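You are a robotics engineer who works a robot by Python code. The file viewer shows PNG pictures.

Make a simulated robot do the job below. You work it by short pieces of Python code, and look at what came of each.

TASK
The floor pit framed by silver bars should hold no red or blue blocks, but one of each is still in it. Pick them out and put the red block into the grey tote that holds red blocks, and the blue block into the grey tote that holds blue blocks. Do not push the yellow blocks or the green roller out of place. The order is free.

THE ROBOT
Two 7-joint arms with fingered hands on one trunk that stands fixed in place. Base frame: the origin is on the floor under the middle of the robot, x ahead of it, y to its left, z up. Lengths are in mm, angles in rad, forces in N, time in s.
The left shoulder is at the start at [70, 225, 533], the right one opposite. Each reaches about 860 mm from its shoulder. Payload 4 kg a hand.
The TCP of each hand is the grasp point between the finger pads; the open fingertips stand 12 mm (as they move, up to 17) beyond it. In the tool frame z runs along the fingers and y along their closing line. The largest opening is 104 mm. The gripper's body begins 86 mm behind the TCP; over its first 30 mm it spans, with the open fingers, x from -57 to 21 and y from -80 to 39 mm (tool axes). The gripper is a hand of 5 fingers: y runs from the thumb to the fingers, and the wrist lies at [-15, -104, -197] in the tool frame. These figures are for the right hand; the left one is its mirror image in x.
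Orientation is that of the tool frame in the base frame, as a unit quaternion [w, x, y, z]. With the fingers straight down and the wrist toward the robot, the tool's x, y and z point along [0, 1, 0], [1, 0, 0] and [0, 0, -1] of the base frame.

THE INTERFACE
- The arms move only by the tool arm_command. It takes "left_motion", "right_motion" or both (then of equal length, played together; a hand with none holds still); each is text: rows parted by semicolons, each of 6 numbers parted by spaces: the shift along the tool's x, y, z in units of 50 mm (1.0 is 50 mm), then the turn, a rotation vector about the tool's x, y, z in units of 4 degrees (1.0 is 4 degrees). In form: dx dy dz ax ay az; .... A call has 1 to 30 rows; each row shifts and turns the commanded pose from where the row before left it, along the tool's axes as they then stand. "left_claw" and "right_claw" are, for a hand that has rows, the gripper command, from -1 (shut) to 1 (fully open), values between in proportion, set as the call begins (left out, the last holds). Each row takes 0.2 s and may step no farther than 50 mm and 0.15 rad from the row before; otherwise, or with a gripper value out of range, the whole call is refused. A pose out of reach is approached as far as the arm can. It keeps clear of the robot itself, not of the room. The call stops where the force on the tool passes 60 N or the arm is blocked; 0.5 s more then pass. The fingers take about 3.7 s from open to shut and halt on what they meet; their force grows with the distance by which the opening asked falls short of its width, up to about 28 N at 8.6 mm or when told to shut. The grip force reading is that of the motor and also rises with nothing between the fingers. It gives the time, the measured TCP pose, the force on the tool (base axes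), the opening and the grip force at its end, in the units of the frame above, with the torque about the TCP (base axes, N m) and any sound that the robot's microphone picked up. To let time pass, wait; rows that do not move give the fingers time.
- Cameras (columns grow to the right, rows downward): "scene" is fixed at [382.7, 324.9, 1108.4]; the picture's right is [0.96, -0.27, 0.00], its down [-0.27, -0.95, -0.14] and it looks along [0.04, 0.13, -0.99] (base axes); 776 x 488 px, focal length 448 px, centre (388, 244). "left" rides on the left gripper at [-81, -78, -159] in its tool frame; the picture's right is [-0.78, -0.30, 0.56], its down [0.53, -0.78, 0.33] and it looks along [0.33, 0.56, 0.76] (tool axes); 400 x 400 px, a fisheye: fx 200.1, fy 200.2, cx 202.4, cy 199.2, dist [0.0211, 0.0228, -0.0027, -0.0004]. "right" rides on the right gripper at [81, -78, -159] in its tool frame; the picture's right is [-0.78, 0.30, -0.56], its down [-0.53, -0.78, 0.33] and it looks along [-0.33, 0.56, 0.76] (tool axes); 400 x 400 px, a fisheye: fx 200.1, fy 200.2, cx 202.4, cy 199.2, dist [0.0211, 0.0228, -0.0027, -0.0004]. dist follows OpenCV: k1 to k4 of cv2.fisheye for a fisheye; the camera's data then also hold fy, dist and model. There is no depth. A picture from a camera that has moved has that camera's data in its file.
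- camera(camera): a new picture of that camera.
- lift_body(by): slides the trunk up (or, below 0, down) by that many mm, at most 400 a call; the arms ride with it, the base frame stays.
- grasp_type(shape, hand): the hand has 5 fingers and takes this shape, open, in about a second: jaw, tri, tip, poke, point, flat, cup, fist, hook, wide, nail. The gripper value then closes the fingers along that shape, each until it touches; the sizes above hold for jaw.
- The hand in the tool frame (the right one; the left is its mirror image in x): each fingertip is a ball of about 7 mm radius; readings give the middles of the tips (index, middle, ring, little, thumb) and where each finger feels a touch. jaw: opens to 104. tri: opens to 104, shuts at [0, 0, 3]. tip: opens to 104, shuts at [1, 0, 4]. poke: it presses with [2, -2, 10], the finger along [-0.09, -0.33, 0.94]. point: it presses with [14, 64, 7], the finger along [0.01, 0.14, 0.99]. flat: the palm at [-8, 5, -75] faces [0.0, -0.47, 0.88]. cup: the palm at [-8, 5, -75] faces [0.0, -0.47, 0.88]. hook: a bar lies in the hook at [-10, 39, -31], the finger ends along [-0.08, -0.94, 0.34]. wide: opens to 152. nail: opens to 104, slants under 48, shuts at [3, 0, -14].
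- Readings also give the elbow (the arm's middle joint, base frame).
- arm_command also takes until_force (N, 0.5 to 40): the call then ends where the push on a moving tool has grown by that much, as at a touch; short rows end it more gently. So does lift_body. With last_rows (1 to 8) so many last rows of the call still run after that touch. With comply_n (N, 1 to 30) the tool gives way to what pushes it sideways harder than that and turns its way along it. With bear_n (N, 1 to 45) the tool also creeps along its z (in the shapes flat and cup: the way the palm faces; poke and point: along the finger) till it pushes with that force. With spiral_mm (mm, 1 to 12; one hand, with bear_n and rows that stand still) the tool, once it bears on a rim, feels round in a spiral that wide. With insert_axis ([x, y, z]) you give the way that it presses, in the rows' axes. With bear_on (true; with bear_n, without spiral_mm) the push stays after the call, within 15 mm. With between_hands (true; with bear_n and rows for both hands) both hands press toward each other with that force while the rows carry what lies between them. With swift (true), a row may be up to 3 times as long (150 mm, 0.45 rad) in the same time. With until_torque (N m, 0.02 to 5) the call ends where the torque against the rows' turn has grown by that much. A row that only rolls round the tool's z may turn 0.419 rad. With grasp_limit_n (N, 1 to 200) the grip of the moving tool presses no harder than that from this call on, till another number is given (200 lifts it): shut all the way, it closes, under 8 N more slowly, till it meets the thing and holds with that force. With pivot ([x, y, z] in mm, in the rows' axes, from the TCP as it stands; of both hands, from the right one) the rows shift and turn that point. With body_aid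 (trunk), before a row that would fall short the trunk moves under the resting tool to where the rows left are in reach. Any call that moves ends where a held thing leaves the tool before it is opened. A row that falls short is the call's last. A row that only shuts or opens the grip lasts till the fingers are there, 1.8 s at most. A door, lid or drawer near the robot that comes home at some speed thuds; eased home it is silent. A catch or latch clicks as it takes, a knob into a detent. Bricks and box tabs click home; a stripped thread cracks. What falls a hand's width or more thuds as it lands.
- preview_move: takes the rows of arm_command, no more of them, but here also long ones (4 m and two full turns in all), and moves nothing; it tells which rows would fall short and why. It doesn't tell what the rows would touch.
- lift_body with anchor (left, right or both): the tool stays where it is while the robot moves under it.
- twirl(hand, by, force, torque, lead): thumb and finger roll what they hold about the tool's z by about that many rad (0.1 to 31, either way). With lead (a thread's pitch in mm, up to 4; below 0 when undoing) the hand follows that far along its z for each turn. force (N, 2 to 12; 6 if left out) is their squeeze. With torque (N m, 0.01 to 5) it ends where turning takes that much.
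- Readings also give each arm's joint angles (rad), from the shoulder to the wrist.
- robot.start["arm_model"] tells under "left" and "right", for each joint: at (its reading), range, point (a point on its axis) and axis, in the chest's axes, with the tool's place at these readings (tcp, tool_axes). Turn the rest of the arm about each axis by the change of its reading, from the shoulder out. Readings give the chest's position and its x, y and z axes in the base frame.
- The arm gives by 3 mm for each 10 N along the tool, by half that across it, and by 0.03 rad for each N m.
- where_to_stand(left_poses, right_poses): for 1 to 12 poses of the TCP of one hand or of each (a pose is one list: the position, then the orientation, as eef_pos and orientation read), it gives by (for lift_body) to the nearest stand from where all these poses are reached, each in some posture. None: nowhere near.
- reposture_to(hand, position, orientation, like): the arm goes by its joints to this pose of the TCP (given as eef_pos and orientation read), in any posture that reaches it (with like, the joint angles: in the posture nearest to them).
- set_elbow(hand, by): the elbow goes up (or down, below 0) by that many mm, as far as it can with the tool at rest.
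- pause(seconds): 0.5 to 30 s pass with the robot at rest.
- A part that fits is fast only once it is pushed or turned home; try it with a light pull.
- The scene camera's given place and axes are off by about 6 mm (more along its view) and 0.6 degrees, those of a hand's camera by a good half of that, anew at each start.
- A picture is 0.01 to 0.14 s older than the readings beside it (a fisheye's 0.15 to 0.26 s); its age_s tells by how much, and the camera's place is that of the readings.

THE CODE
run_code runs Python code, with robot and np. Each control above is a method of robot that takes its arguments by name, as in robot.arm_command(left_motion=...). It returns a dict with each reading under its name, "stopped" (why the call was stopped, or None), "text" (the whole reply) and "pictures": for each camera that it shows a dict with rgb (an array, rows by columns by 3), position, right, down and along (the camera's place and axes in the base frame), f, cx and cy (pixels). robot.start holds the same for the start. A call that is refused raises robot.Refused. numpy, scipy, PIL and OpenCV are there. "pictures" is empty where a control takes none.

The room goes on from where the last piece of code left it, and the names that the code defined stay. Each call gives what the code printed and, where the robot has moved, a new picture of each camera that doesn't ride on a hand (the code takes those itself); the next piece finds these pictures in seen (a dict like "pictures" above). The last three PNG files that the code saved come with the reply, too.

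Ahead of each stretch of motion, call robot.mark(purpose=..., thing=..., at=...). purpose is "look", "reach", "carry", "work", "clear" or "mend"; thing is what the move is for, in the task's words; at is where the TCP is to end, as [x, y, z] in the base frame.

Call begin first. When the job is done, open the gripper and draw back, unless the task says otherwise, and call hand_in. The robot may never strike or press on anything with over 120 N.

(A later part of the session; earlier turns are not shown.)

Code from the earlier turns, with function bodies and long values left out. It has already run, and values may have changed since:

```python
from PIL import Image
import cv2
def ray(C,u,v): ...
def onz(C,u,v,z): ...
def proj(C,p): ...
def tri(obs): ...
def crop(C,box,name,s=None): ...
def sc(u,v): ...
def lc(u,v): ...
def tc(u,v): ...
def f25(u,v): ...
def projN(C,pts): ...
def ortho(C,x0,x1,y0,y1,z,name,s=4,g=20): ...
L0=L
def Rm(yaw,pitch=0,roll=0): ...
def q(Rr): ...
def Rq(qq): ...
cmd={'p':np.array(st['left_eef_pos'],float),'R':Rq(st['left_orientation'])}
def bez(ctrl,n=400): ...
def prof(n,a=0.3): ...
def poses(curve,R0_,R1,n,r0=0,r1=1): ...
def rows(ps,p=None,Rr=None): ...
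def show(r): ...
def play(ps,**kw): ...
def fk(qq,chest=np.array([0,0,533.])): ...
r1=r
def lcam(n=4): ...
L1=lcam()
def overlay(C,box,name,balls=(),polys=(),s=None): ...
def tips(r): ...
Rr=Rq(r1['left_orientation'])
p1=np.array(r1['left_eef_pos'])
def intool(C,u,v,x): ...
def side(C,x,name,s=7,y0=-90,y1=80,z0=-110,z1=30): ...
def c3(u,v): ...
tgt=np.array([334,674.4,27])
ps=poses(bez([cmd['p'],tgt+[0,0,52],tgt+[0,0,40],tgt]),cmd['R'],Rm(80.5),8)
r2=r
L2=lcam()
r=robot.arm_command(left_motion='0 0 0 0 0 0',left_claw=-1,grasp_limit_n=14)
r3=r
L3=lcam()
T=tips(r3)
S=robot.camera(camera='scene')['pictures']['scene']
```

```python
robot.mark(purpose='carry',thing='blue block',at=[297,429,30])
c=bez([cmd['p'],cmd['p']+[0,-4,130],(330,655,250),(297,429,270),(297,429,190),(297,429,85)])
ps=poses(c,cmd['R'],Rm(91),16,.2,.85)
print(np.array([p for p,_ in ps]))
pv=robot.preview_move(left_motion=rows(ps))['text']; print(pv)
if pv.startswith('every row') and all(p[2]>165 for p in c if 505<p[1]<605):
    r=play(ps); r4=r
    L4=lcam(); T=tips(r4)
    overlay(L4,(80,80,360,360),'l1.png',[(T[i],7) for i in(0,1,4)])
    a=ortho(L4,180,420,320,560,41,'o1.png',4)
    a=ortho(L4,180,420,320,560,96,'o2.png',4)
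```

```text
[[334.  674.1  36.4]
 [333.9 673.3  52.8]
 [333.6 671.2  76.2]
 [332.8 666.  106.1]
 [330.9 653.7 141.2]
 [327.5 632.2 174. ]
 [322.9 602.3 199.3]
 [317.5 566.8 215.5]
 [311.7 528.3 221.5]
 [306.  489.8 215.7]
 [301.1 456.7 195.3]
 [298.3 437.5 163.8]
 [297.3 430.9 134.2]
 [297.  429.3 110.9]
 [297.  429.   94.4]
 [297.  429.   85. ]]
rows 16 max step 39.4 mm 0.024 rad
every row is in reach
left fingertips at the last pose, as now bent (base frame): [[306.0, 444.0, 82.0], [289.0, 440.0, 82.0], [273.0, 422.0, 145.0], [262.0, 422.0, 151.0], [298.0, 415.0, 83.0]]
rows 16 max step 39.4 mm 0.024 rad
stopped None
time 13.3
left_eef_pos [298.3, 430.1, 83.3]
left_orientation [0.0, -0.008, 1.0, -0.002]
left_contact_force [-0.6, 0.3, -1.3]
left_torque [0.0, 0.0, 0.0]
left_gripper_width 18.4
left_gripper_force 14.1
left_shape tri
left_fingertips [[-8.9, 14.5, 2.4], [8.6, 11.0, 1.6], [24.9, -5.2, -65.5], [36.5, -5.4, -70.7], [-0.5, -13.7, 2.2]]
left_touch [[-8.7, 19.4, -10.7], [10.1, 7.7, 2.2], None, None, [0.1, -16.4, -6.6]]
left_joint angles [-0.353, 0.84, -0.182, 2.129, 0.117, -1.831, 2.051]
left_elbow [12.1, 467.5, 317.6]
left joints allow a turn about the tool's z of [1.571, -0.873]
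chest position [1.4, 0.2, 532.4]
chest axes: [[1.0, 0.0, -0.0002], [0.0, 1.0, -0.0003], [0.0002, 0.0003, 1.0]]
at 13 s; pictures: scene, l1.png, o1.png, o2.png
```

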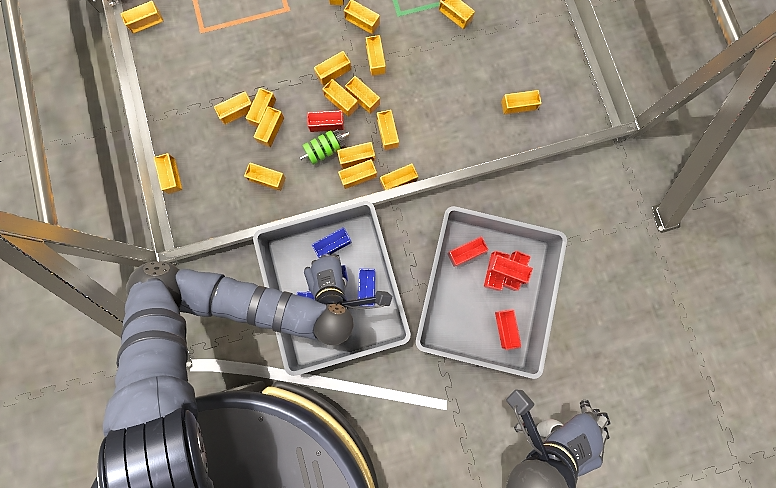

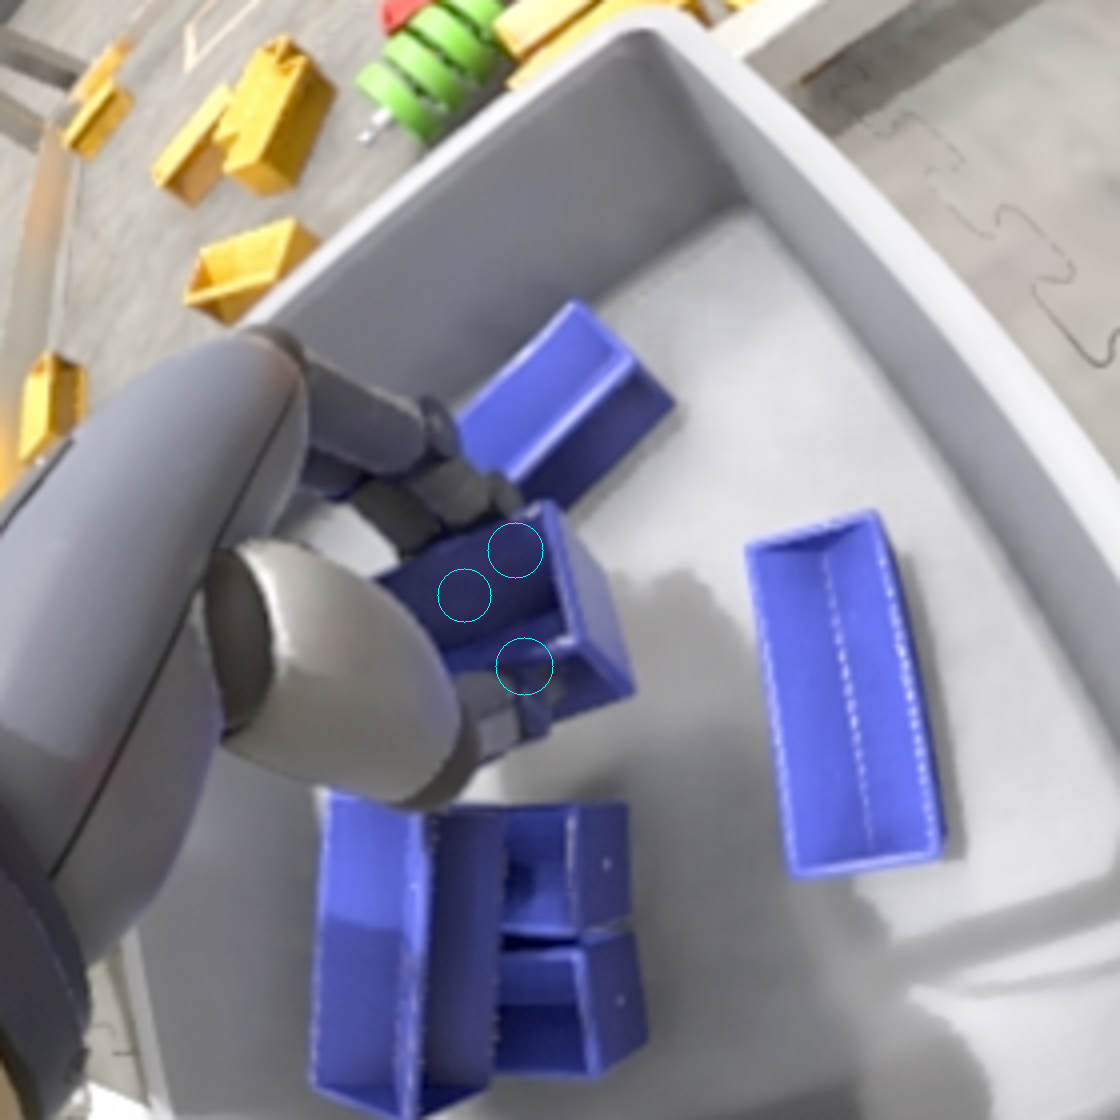

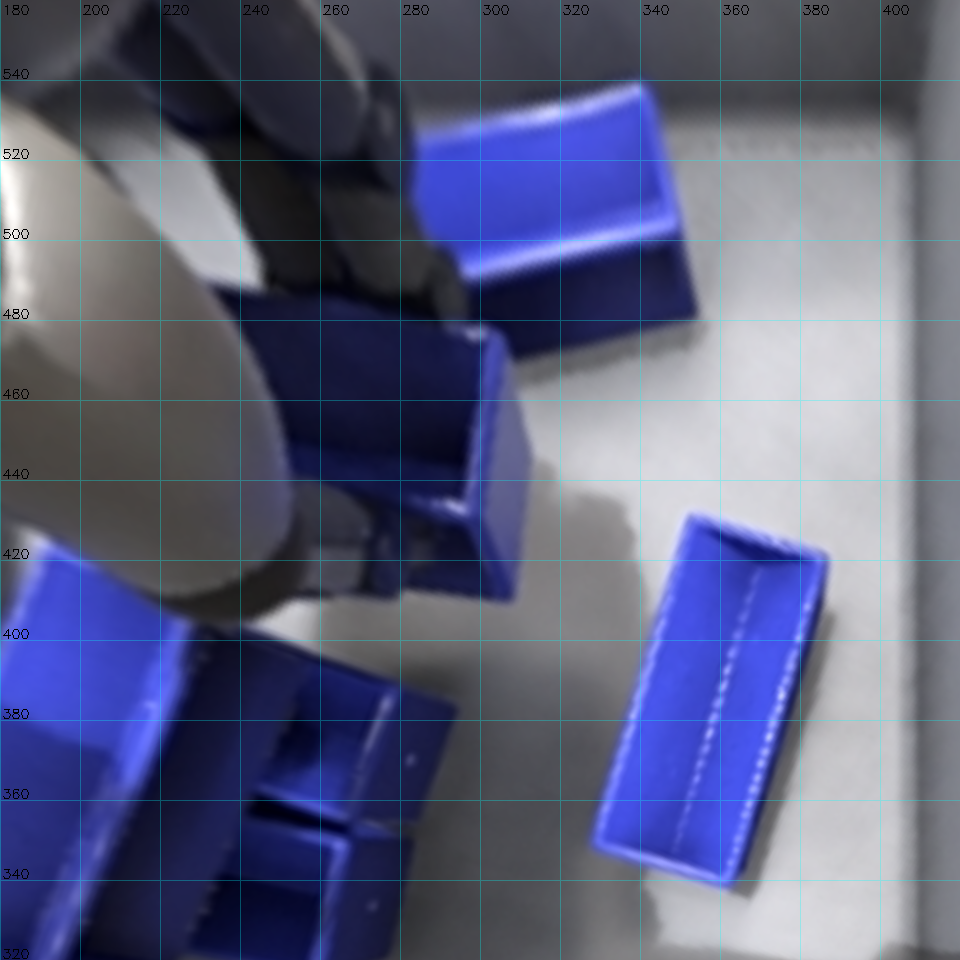

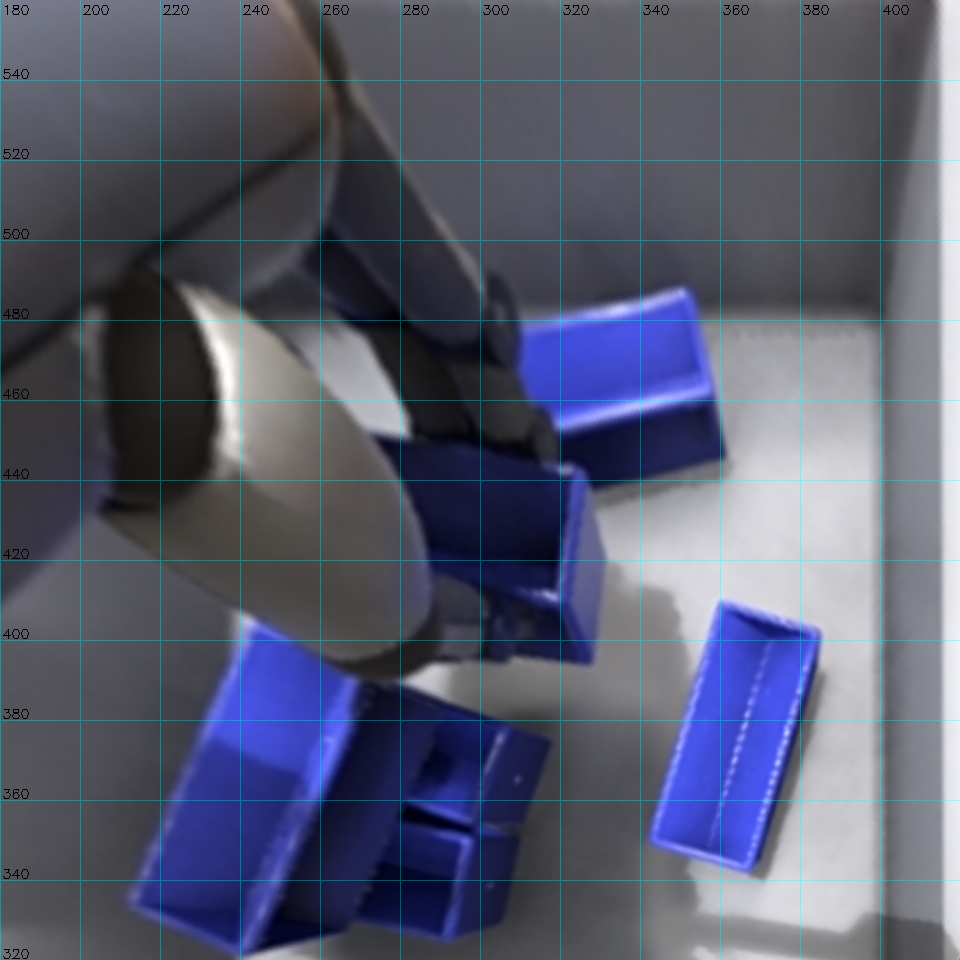

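```python
tgt=np.array([297,430,27.])
ps=poses(bez([cmd['p'],tgt]),cmd['R'],cmd['R'],8)
r=play(ps,until_force=2.5); r5=r
L5=lcam(); T=tips(r5)
overlay(L5,(80,80,360,360),'l1.png',[(T[i],7) for i in(0,1,4)])
S=robot.camera(camera='scene')['pictures']['scene']
a=ortho(S,220,500,590,900,38,'o1.png',3.5)
```

```text
rows 8 max step 9.7 mm 0.000 rad
stopped stopped in row 8 (left hand): the force on the tool changed by as much as was asked; the commanded pose now lies on the row's line, as far along as the tool got
time 16.5
left_eef_pos [297.6, 430.2, 30.8]
left_orientation [0.002, -0.009, 1.0, -0.001]
left_contact_force [0.0, -0.1, 0.5]
left_torque [0.01, -0.03, 0.04]
left_gripper_width 18.3
left_gripper_force 14.1
left_shape tri
left_fingertips [[-8.9, 14.5, 2.4], [8.6, 11.0, 1.6], [24.9, -5.2, -65.5], [36.5, -5.4, -70.7], [0.2, -14.7, 1.9]]
left_touch [[-8.6, 19.3, -11.3], [12.2, 7.4, 5.0], None, None, [-0.4, -15.6, -7.3]]
left_joint angles [-0.33, 0.78, -0.271, 1.972, 0.037, -1.696, 2.082]
left_elbow [8.6, 454.5, 303.4]
left joints allow a turn about the tool's z of [6.283, -1.047]
chest position [1.4, 0.1, 532.5]
stopped in row 8 (left hand): the force on the tool changed by as much as was asked; the commanded pose now lies on the row's line, as far along as the tool got
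at 16 s; pictures: scene, l1.png, o1.png
```

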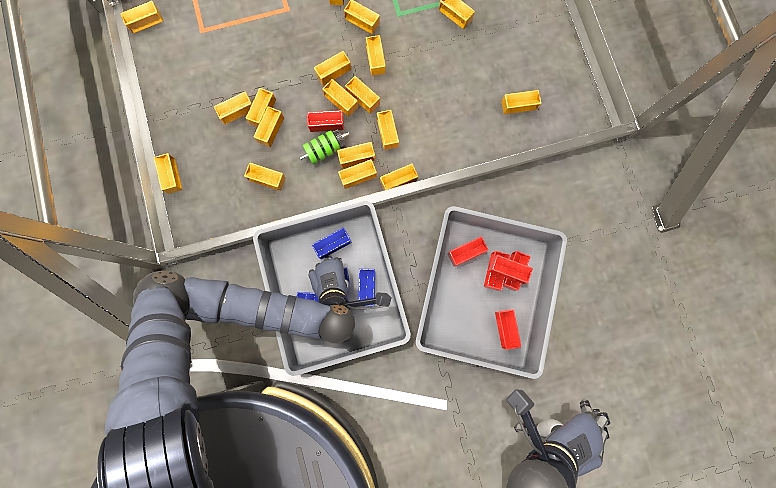

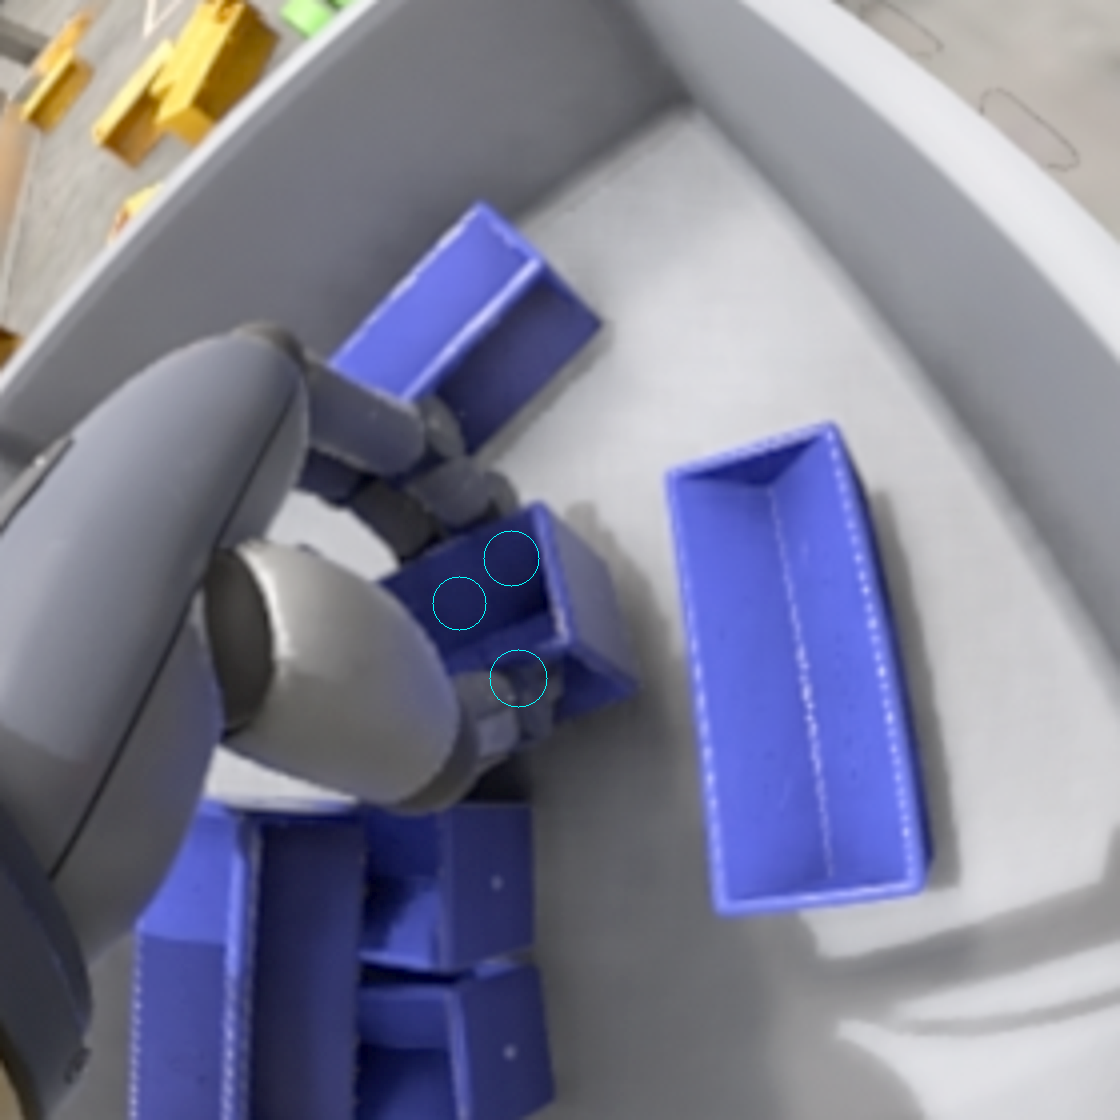

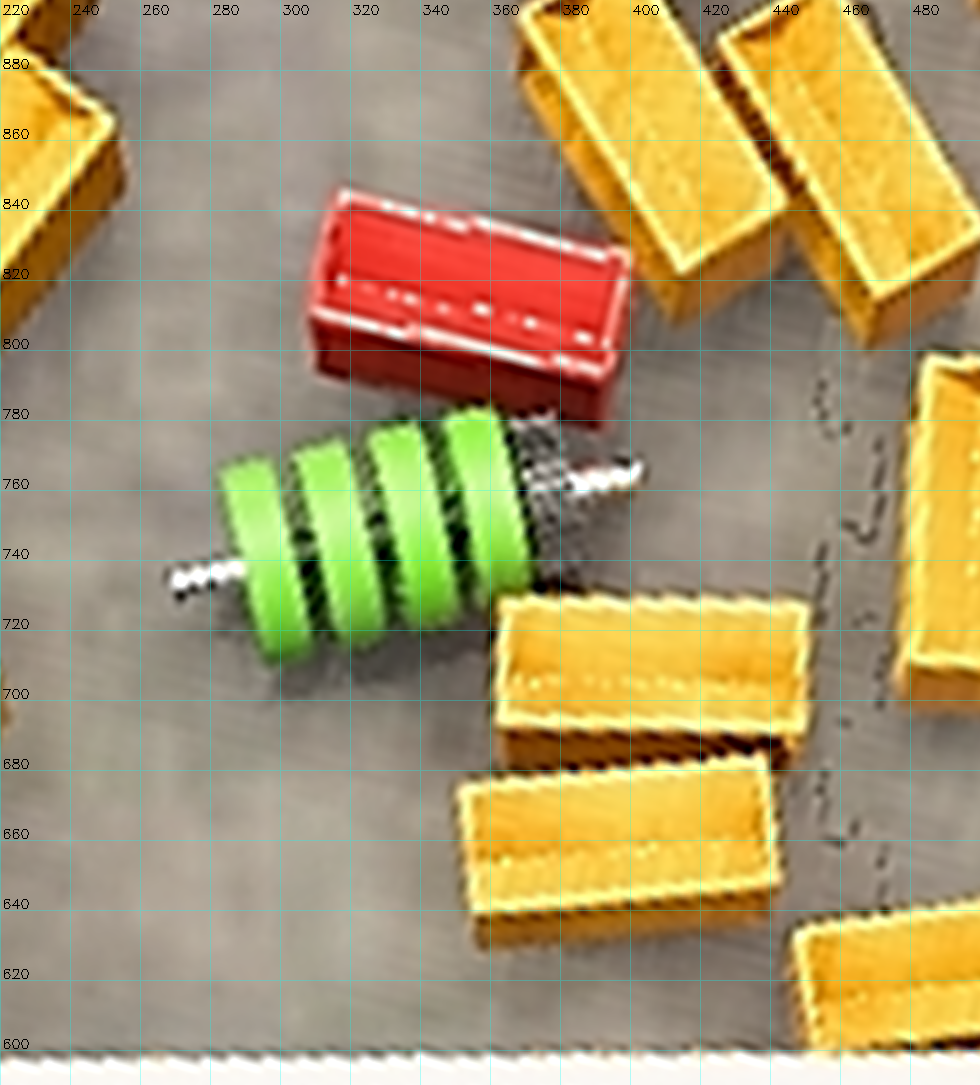

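```python
cmd['p']=np.array([297,430,30.8]); cmd['R']=Rm(91)
robot.mark(purpose='clear',thing='blue block',at=[297,430,31])
r=robot.arm_command(left_motion='0 0 0 0 0 0',left_claw=0.0); show(r)
hov=np.array([344,826,76.])
c=bez([cmd['p'],cmd['p']+[0,0,130],(300,450,250),(340,790,240),hov+[0,0,80],hov])
ps=poses(c,cmd['R'],Rm(82),19,.2,.85)
print(np.array([p for p,_ in ps]))
pv=robot.preview_move(left_motion=rows(ps+[(hov-[0,0,25],Rm(82)),(hov-[0,0,50],Rm(82))]))['text']; print(pv)
if r['left_gripper_width']>48 and pv.startswith('every row') and all(p[2]>155 for p in c if 495<p[1]<630):
    robot.mark(purpose='reach',thing='red block',at=[344,826,28])
    r=play(ps); r6=r
    L6=lcam(); T=tips(r6); print(T,L6['position'])
    overlay(L6,(130,130,310,310),'l1.png',[(T[i],7) for i in(0,1,4)])
    a=ortho(L6,260,460,700,900,38,'o1.png',5,10)
    a=ortho(L6,260,460,700,900,25.4,'o2.png',5,10)
```

```text
stopped None
time 18.2
left_eef_pos [297.6, 430.3, 30.7]
left_orientation [0.001, -0.009, 1.0, -0.002]
left_contact_force [-0.1, -0.4, -0.2]
left_mean force [0.01, -0.13, 0.1]
left_torque [-0.01, -0.03, 0.01]
left_gripper_width 52.0
left_gripper_force 0.1
left_shape tri
left_fingertips [[-8.2, 32.9, 4.2], [8.5, 32.8, 4.1], [24.7, -6.9, -56.9], [37.5, -7.6, -61.6], [0.0, -33.7, 2.9]]
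left_joint angles [-0.328, 0.78, -0.271, 1.97, 0.038, -1.698, 2.082]
left_elbow [8.6, 454.5, 303.4]
left joints allow a turn about the tool's z of [6.283, -1.047]
chest position [1.4, 0.1, 532.5]
[[297.  430.   39.9]
 [297.1 430.5  55. ]
 [297.3 432.1  76.1]
 [297.9 437.4 102.8]
 [299.6 450.4 133.2]
 [302.6 475.7 162.6]
 [306.7 509.9 183.8]
 [311.3 547.8 197. ]
 [316.  587.4 204. ]
 [320.7 627.6 206. ]
 [325.5 667.7 203.4]
 [330.1 707.3 196.3]
 [334.6 745.6 184. ]
 [338.6 779.7 165.7]
 [341.5 804.3 143.6]
 [343.1 818.3 120.4]
 [343.8 824.2 100.1]
 [344.  825.8  85.1]
 [344.  826.   76. ]]
rows 21 max step 40.5 mm 0.017 rad
every row is in reach
left fingertips at the last pose, as now bent (base frame): [[358.0, 858.0, 21.0], [343.0, 860.0, 21.0], [320.0, 823.0, 82.0], [308.0, 823.0, 87.0], [341.0, 793.0, 22.0]]
rows 19 max step 40.5 mm 0.017 rad
stopped None
time 23.0
left_eef_pos [344.5, 824.9, 74.9]
left_orientation [0.001, 0.072, 0.997, 0.001]
left_contact_force [0.3, -0.1, 0.4]
left_torque [-0.04, 0.01, -0.03]
left_gripper_width 51.8
left_gripper_force 0.0
left_shape tri
left_fingertips [[-8.2, 32.9, 4.2], [8.5, 32.8, 4.1], [24.7, -6.8, -54.2], [36.7, -7.6, -62.0], [0.0, -33.7, 2.9]]
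left_joint angles [0.136, 1.059, -0.045, 0.71, 0.599, -0.808, 0.976]
left_elbow [111.8, 512.8, 375.7]
left joints allow a turn about the tool's z of [0.349, -0.524]
chest position [1.4, 0.1, 532.5]
chest axes: [[1.0, 0.0, -0.0001], [0.0, 1.0, -0.0003], [0.0001, 0.0003, 1.0]]
[[357.4 856.3  70.8]
 [340.8 858.6  70.9]
 [319.  821.6 129. ]
 [307.  822.5 136.8]
 [339.7 791.6  71.9]] [412.6 736.6 232.8]
at 23 s; pictures: scene, l1.png, o1.png, o2.png
```

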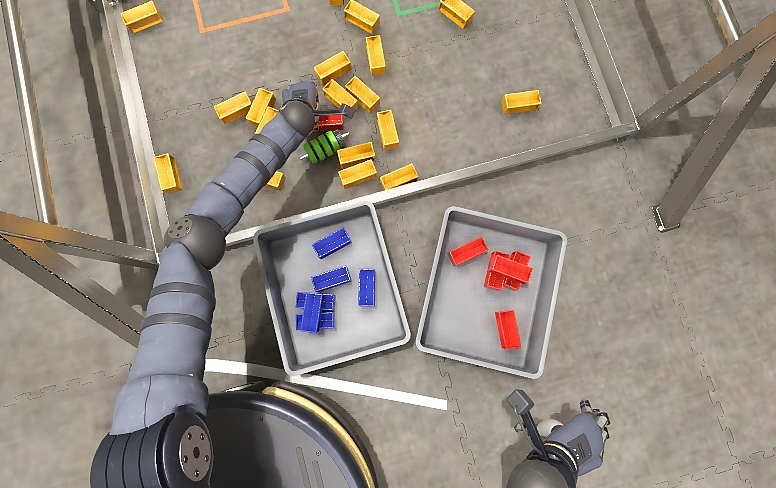

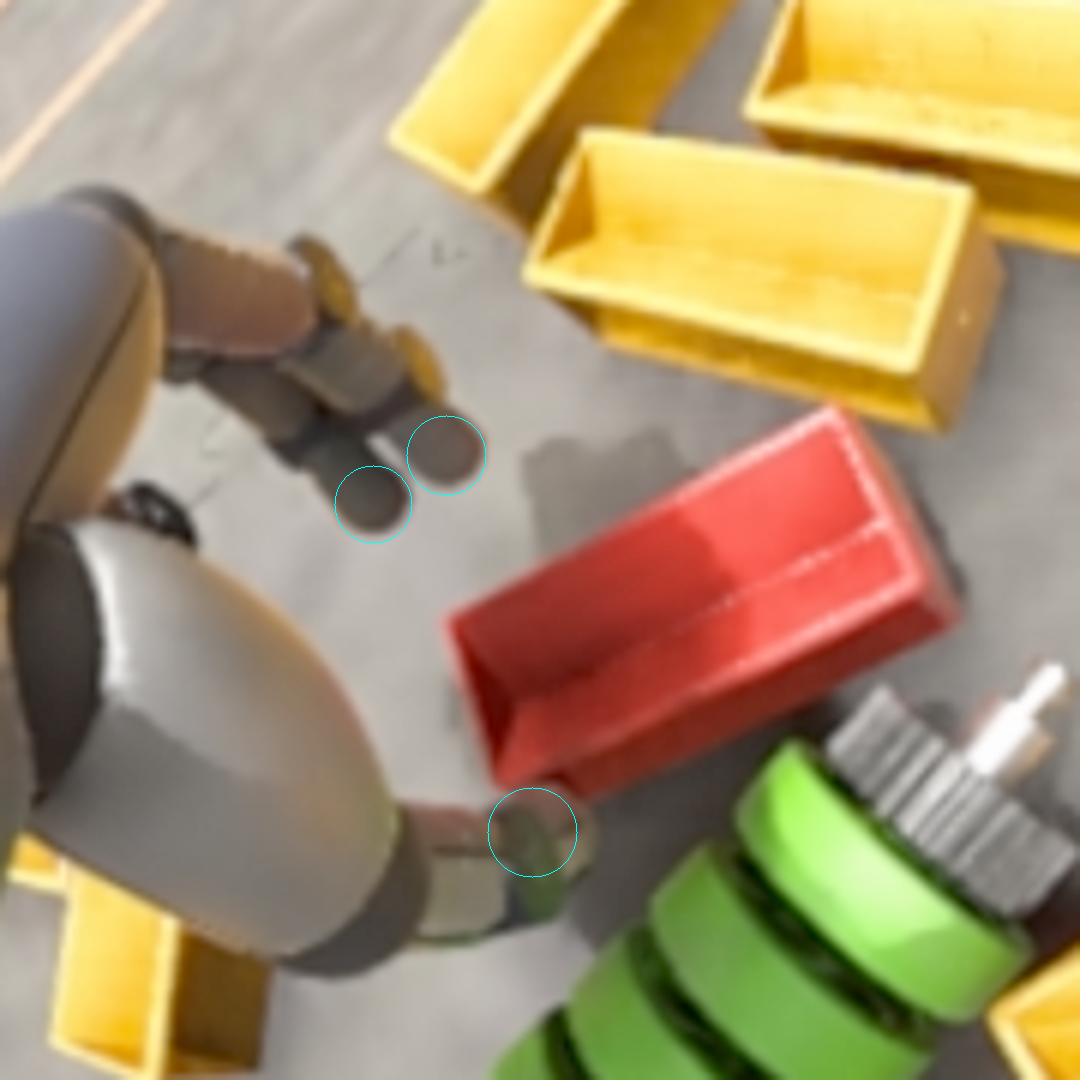

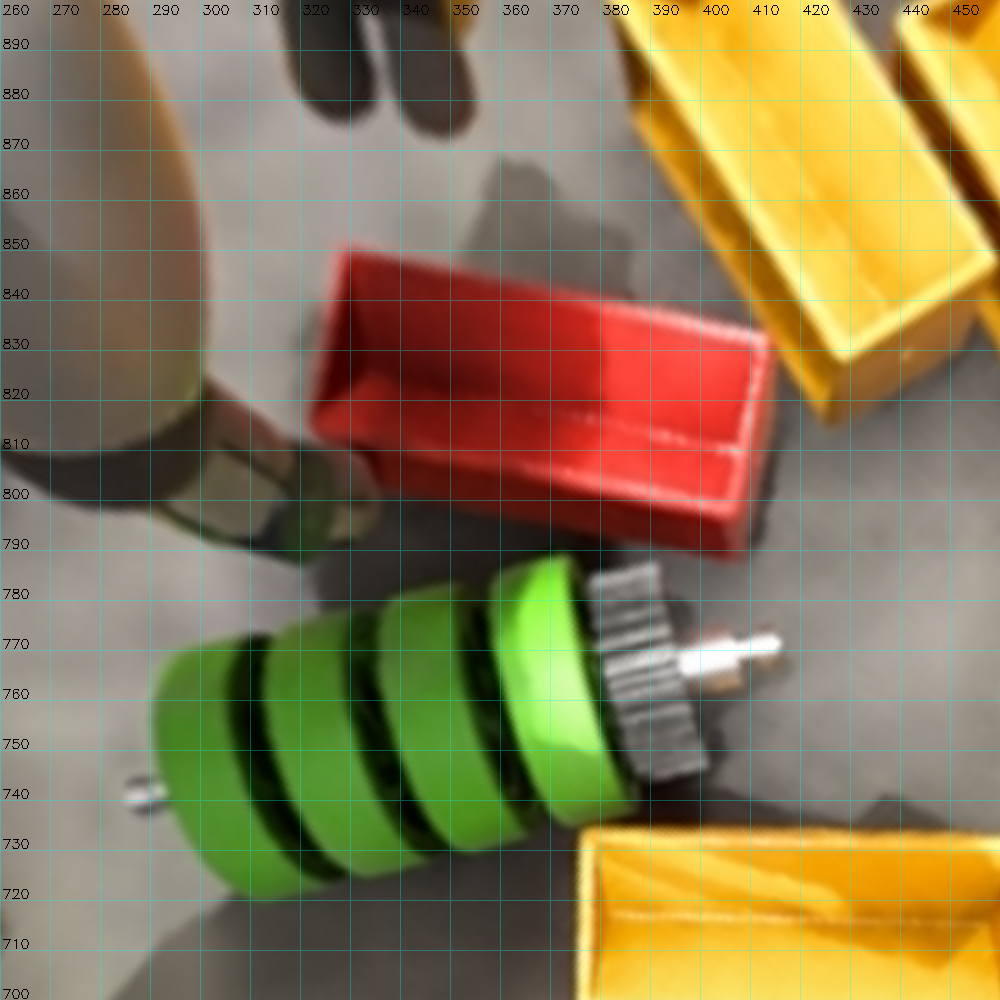

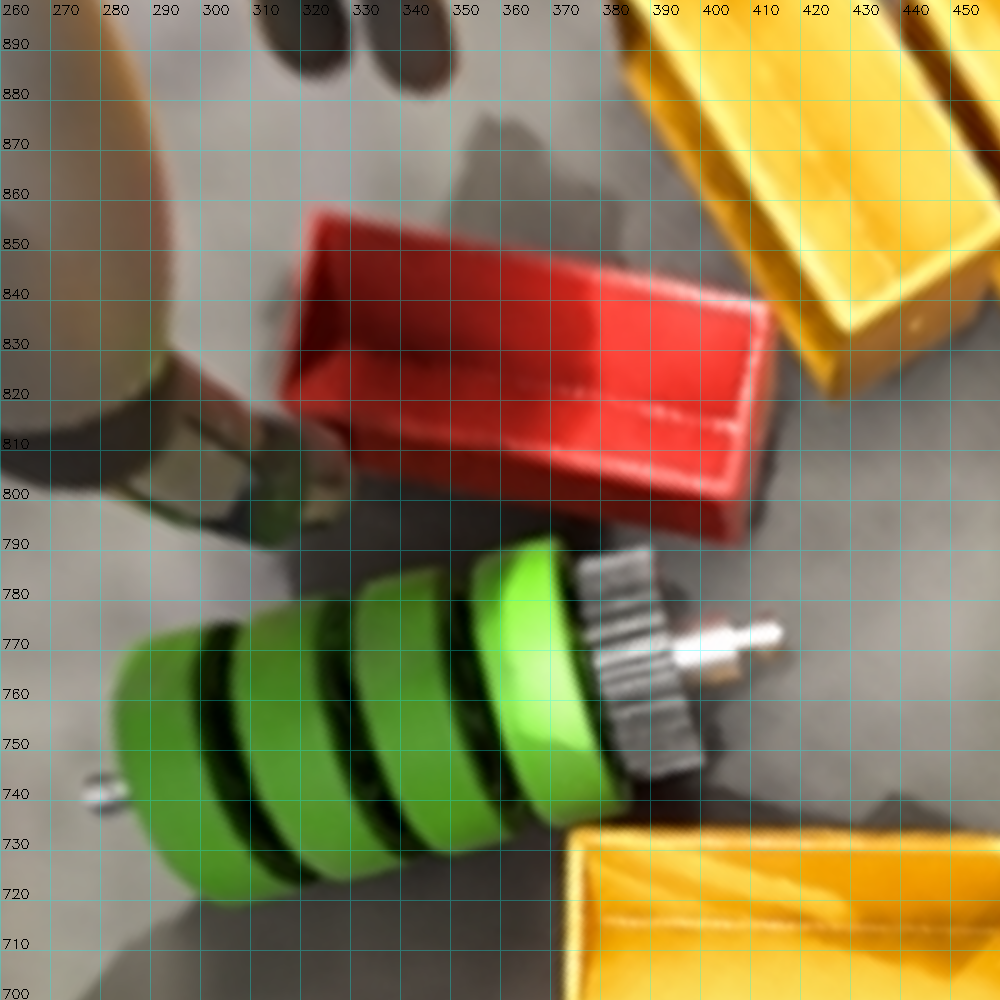

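```python
tgt=np.array([342.8,830.5,29.])
for d in ([0,0,0],[0,3,-3],[0,8,-8],[0,15,-15]):
    ps=poses(bez([cmd['p'],tgt+[0,0,40],tgt+[0,0,30],tgt+d]),cmd['R'],Rm(82),7)
    print(d,robot.preview_move(left_motion=rows(ps))['text'])
```

```text
rows 7 max step 9.2 mm 0.000 rad
[0, 0, 0] every row is in reach
left fingertips at the last pose, as now bent (base frame): [[357.0, 862.0, 24.0], [341.0, 864.0, 24.0], [319.0, 827.0, 83.0], [308.0, 828.0, 90.0], [340.0, 797.0, 25.0]]
rows 7 max step 9.8 mm 0.000 rad
[0, 3, -3] every row is in reach
left fingertips at the last pose, as now bent (base frame): [[357.0, 865.0, 21.0], [341.0, 867.0, 21.0], [319.0, 830.0, 80.0], [308.0, 831.0, 87.0], [340.0, 800.0, 22.0]]
rows 7 max step 10.9 mm 0.000 rad
[0, 8, -8] left hand would fall short: row 6 (row 6: the arm is stretched; short by 9.0 mm and 0.0 rad; no clear posture reaches the last pose from here; with body_aid the robot looks for a place from which the rows are in reach)
left fingertips at the last pose, as now bent (base frame): [[357.0, 870.0, 16.0], [341.0, 872.0, 16.0], [319.0, 835.0, 75.0], [308.0, 836.0, 82.0], [340.0, 805.0, 17.0]]
rows 7 max step 12.5 mm 0.000 rad
[0, 15, -15] left hand would fall short: row 5, 6, 7 (row 5: the arm is stretched; short by 11.0 mm and 0.0 rad; no clear posture reaches the last pose from here; with body_aid the robot looks for a place from which the rows are in reach)
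left fingertips at the last pose, as now bent (base frame): [[357.0, 877.0, 9.0], [342.0, 879.0, 9.0], [319.0, 842.0, 68.0], [308.0, 843.0, 75.0], [340.0, 812.0, 10.0]]
at 23 s; pictures: scene
```

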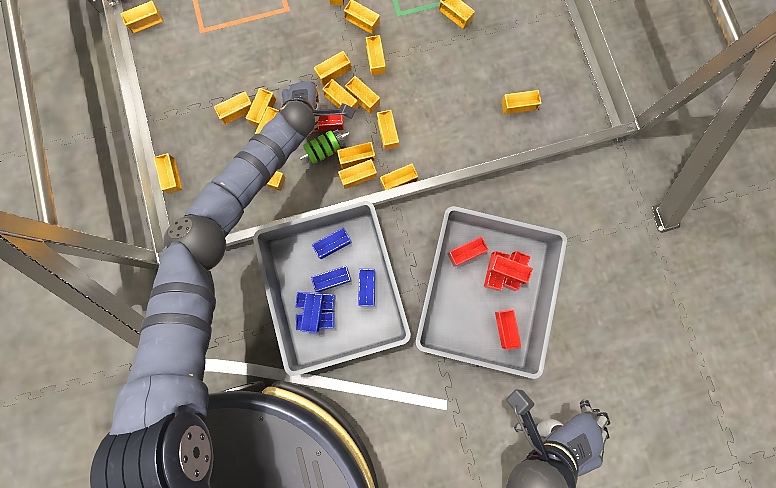

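```python
robot.mark(purpose='reach',thing='red block',at=[343,830.5,29])
mid=tgt+[0,0,22]
ps=poses(bez([cmd['p'],mid+[0,0,14],mid]),cmd['R'],Rm(82),4)
r=play(ps,left_claw=-0.125)
if np.linalg.norm(np.array(r['left_eef_pos'])[:2]-mid[:2])<3:
    r=robot.lift_body(by=-22,until_force=6); show(r); cmd['p']=tgt.copy()
r7=r
L7=lcam(); T=tips(r7); print(T,L7['position'])
overlay(L7,(130,130,310,310),'l1.png',[(T[i],7) for i in(0,1,4)])
a=ortho(L7,260,460,700,900,38,'o1.png',5,10)
```

```text
rows 4 max step 8.5 mm 0.000 rad
stopped None
time 24.1
left_eef_pos [343.3, 830.2, 49.8]
left_orientation [0.001, 0.072, 0.997, 0.001]
left_contact_force [0.3, 0.4, -0.7]
left_torque [0.0, 0.02, -0.01]
left_gripper_width 45.0
left_gripper_force 0.0
left_shape tri
left_fingertips [[-8.2, 29.0, 4.2], [9.0, 30.0, 3.7], [24.7, -6.8, -54.2], [36.7, -7.6, -62.0], [-0.3, -30.0, 3.0]]
left_joint angles [0.283, 0.997, -0.093, 0.513, 0.571, -0.71, 0.881]
left_elbow [137.7, 499.0, 365.1]
left joints allow a turn about the tool's z of [0.349, -0.349]
chest position [1.4, 0.1, 532.5]
chest axes: [[1.0, 0.0, -0.0002], [0.0, 1.0, -0.0003], [0.0002, 0.0003, 1.0]]
stopped None
time 26.1
left_eef_pos [345.1, 831.4, 28.7]
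left_orientation [0.001, 0.072, 0.997, 0.001]
left_contact_force [-0.2, 0.4, 0.3]
left_torque [-0.01, -0.03, -0.01]
left_gripper_width 45.4
left_gripper_force 0.0
left_shape tri
left_fingertips [[-8.2, 29.0, 4.2], [9.0, 30.0, 3.7], [24.7, -6.8, -54.2], [36.7, -7.6, -62.0], [0.2, -31.3, 2.6]]
left_joint angles [0.284, 1.0, -0.101, 0.513, 0.574, -0.709, 0.885]
left_elbow [143.0, 501.5, 347.1]
chest position [-0.0, 0.0, 511.0]
[[357.4 858.9  24.6]
 [340.5 862.4  25. ]
 [319.6 828.1  82.8]
 [307.6 829.   90.6]
 [340.4 800.5  26. ]] [411.6 740.7 187.1]
at 26 s; pictures: scene, l1.png, o1.png
```

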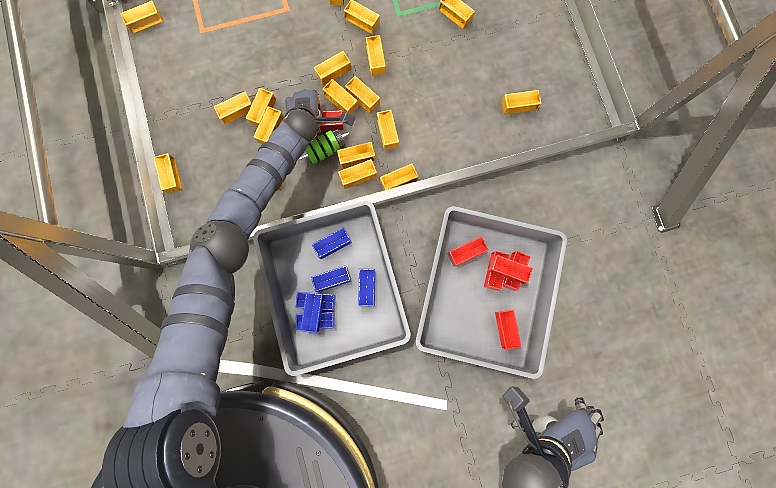

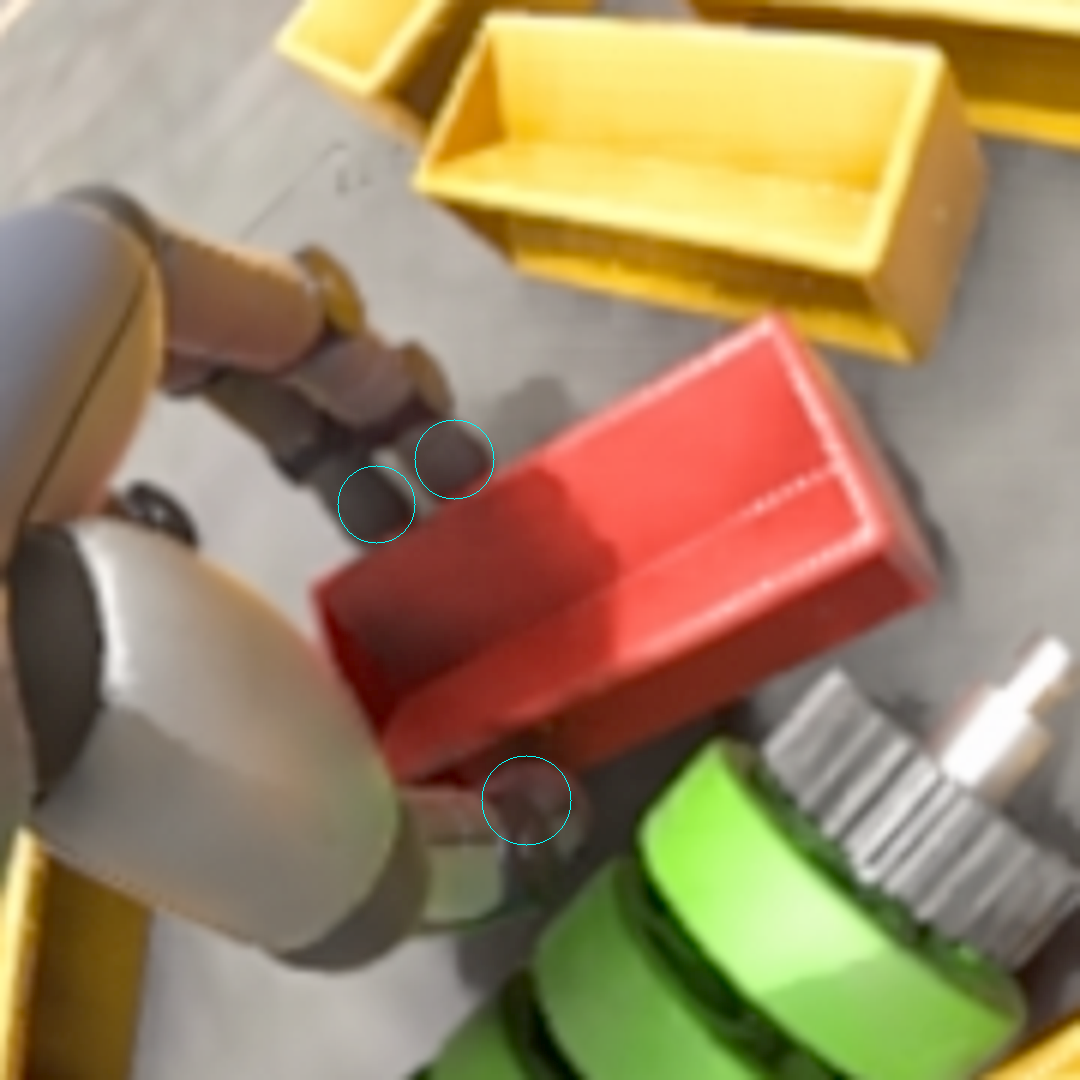

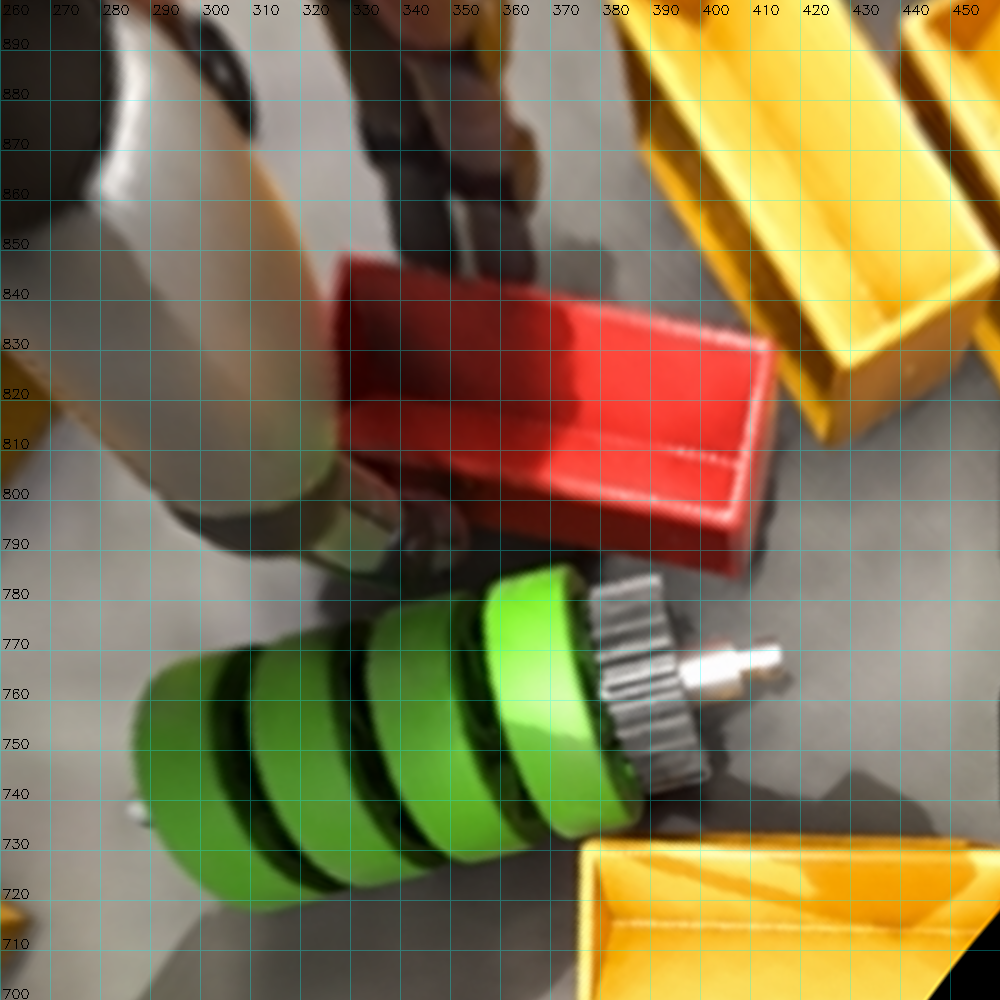

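```python
r=robot.arm_command(left_motion='0 0 0 0 0 0',left_claw=-1,grasp_limit_n=14); r8=r; show(r)
L8=lcam(); T=tips(r8)
overlay(L8,(130,130,310,310),'l1.png',[(T[i],7) for i in(0,1,4)])
a=ortho(L8,260,460,700,900,38,'o1.png',5,10)
a=ortho(L0,400,840,60,520,41,'o3.png',2)
```

```text
stopped None
time 28.7
left_eef_pos [345.2, 831.4, 28.6]
left_orientation [0.002, 0.072, 0.997, 0.001]
left_contact_force [-0.2, 0.1, 0.0]
left_mean force [-0.15, 0.11, -0.01]
left_torque [0.01, -0.03, 0.03]
left_gripper_width 18.5
left_gripper_force 13.3
left_shape tri
left_fingertips [[-8.4, 13.9, 2.8], [9.0, 11.5, 1.7], [25.3, -5.2, -64.6], [35.6, -6.0, -69.9], [0.2, -15.0, 1.1]]
left_touch [[-8.5, 19.0, -11.0], [10.7, 7.4, 2.1], None, None, [-0.4, -16.3, -7.6]]
left_joint angles [0.284, 0.998, -0.101, 0.511, 0.574, -0.709, 0.885]
left_elbow [143.0, 501.5, 347.1]
left joints allow a turn about the tool's z of [0.349, -0.349]
chest position [-0.0, 0.0, 511.0]
at 29 s; pictures: scene, l1.png, o1.png, o3.png
```

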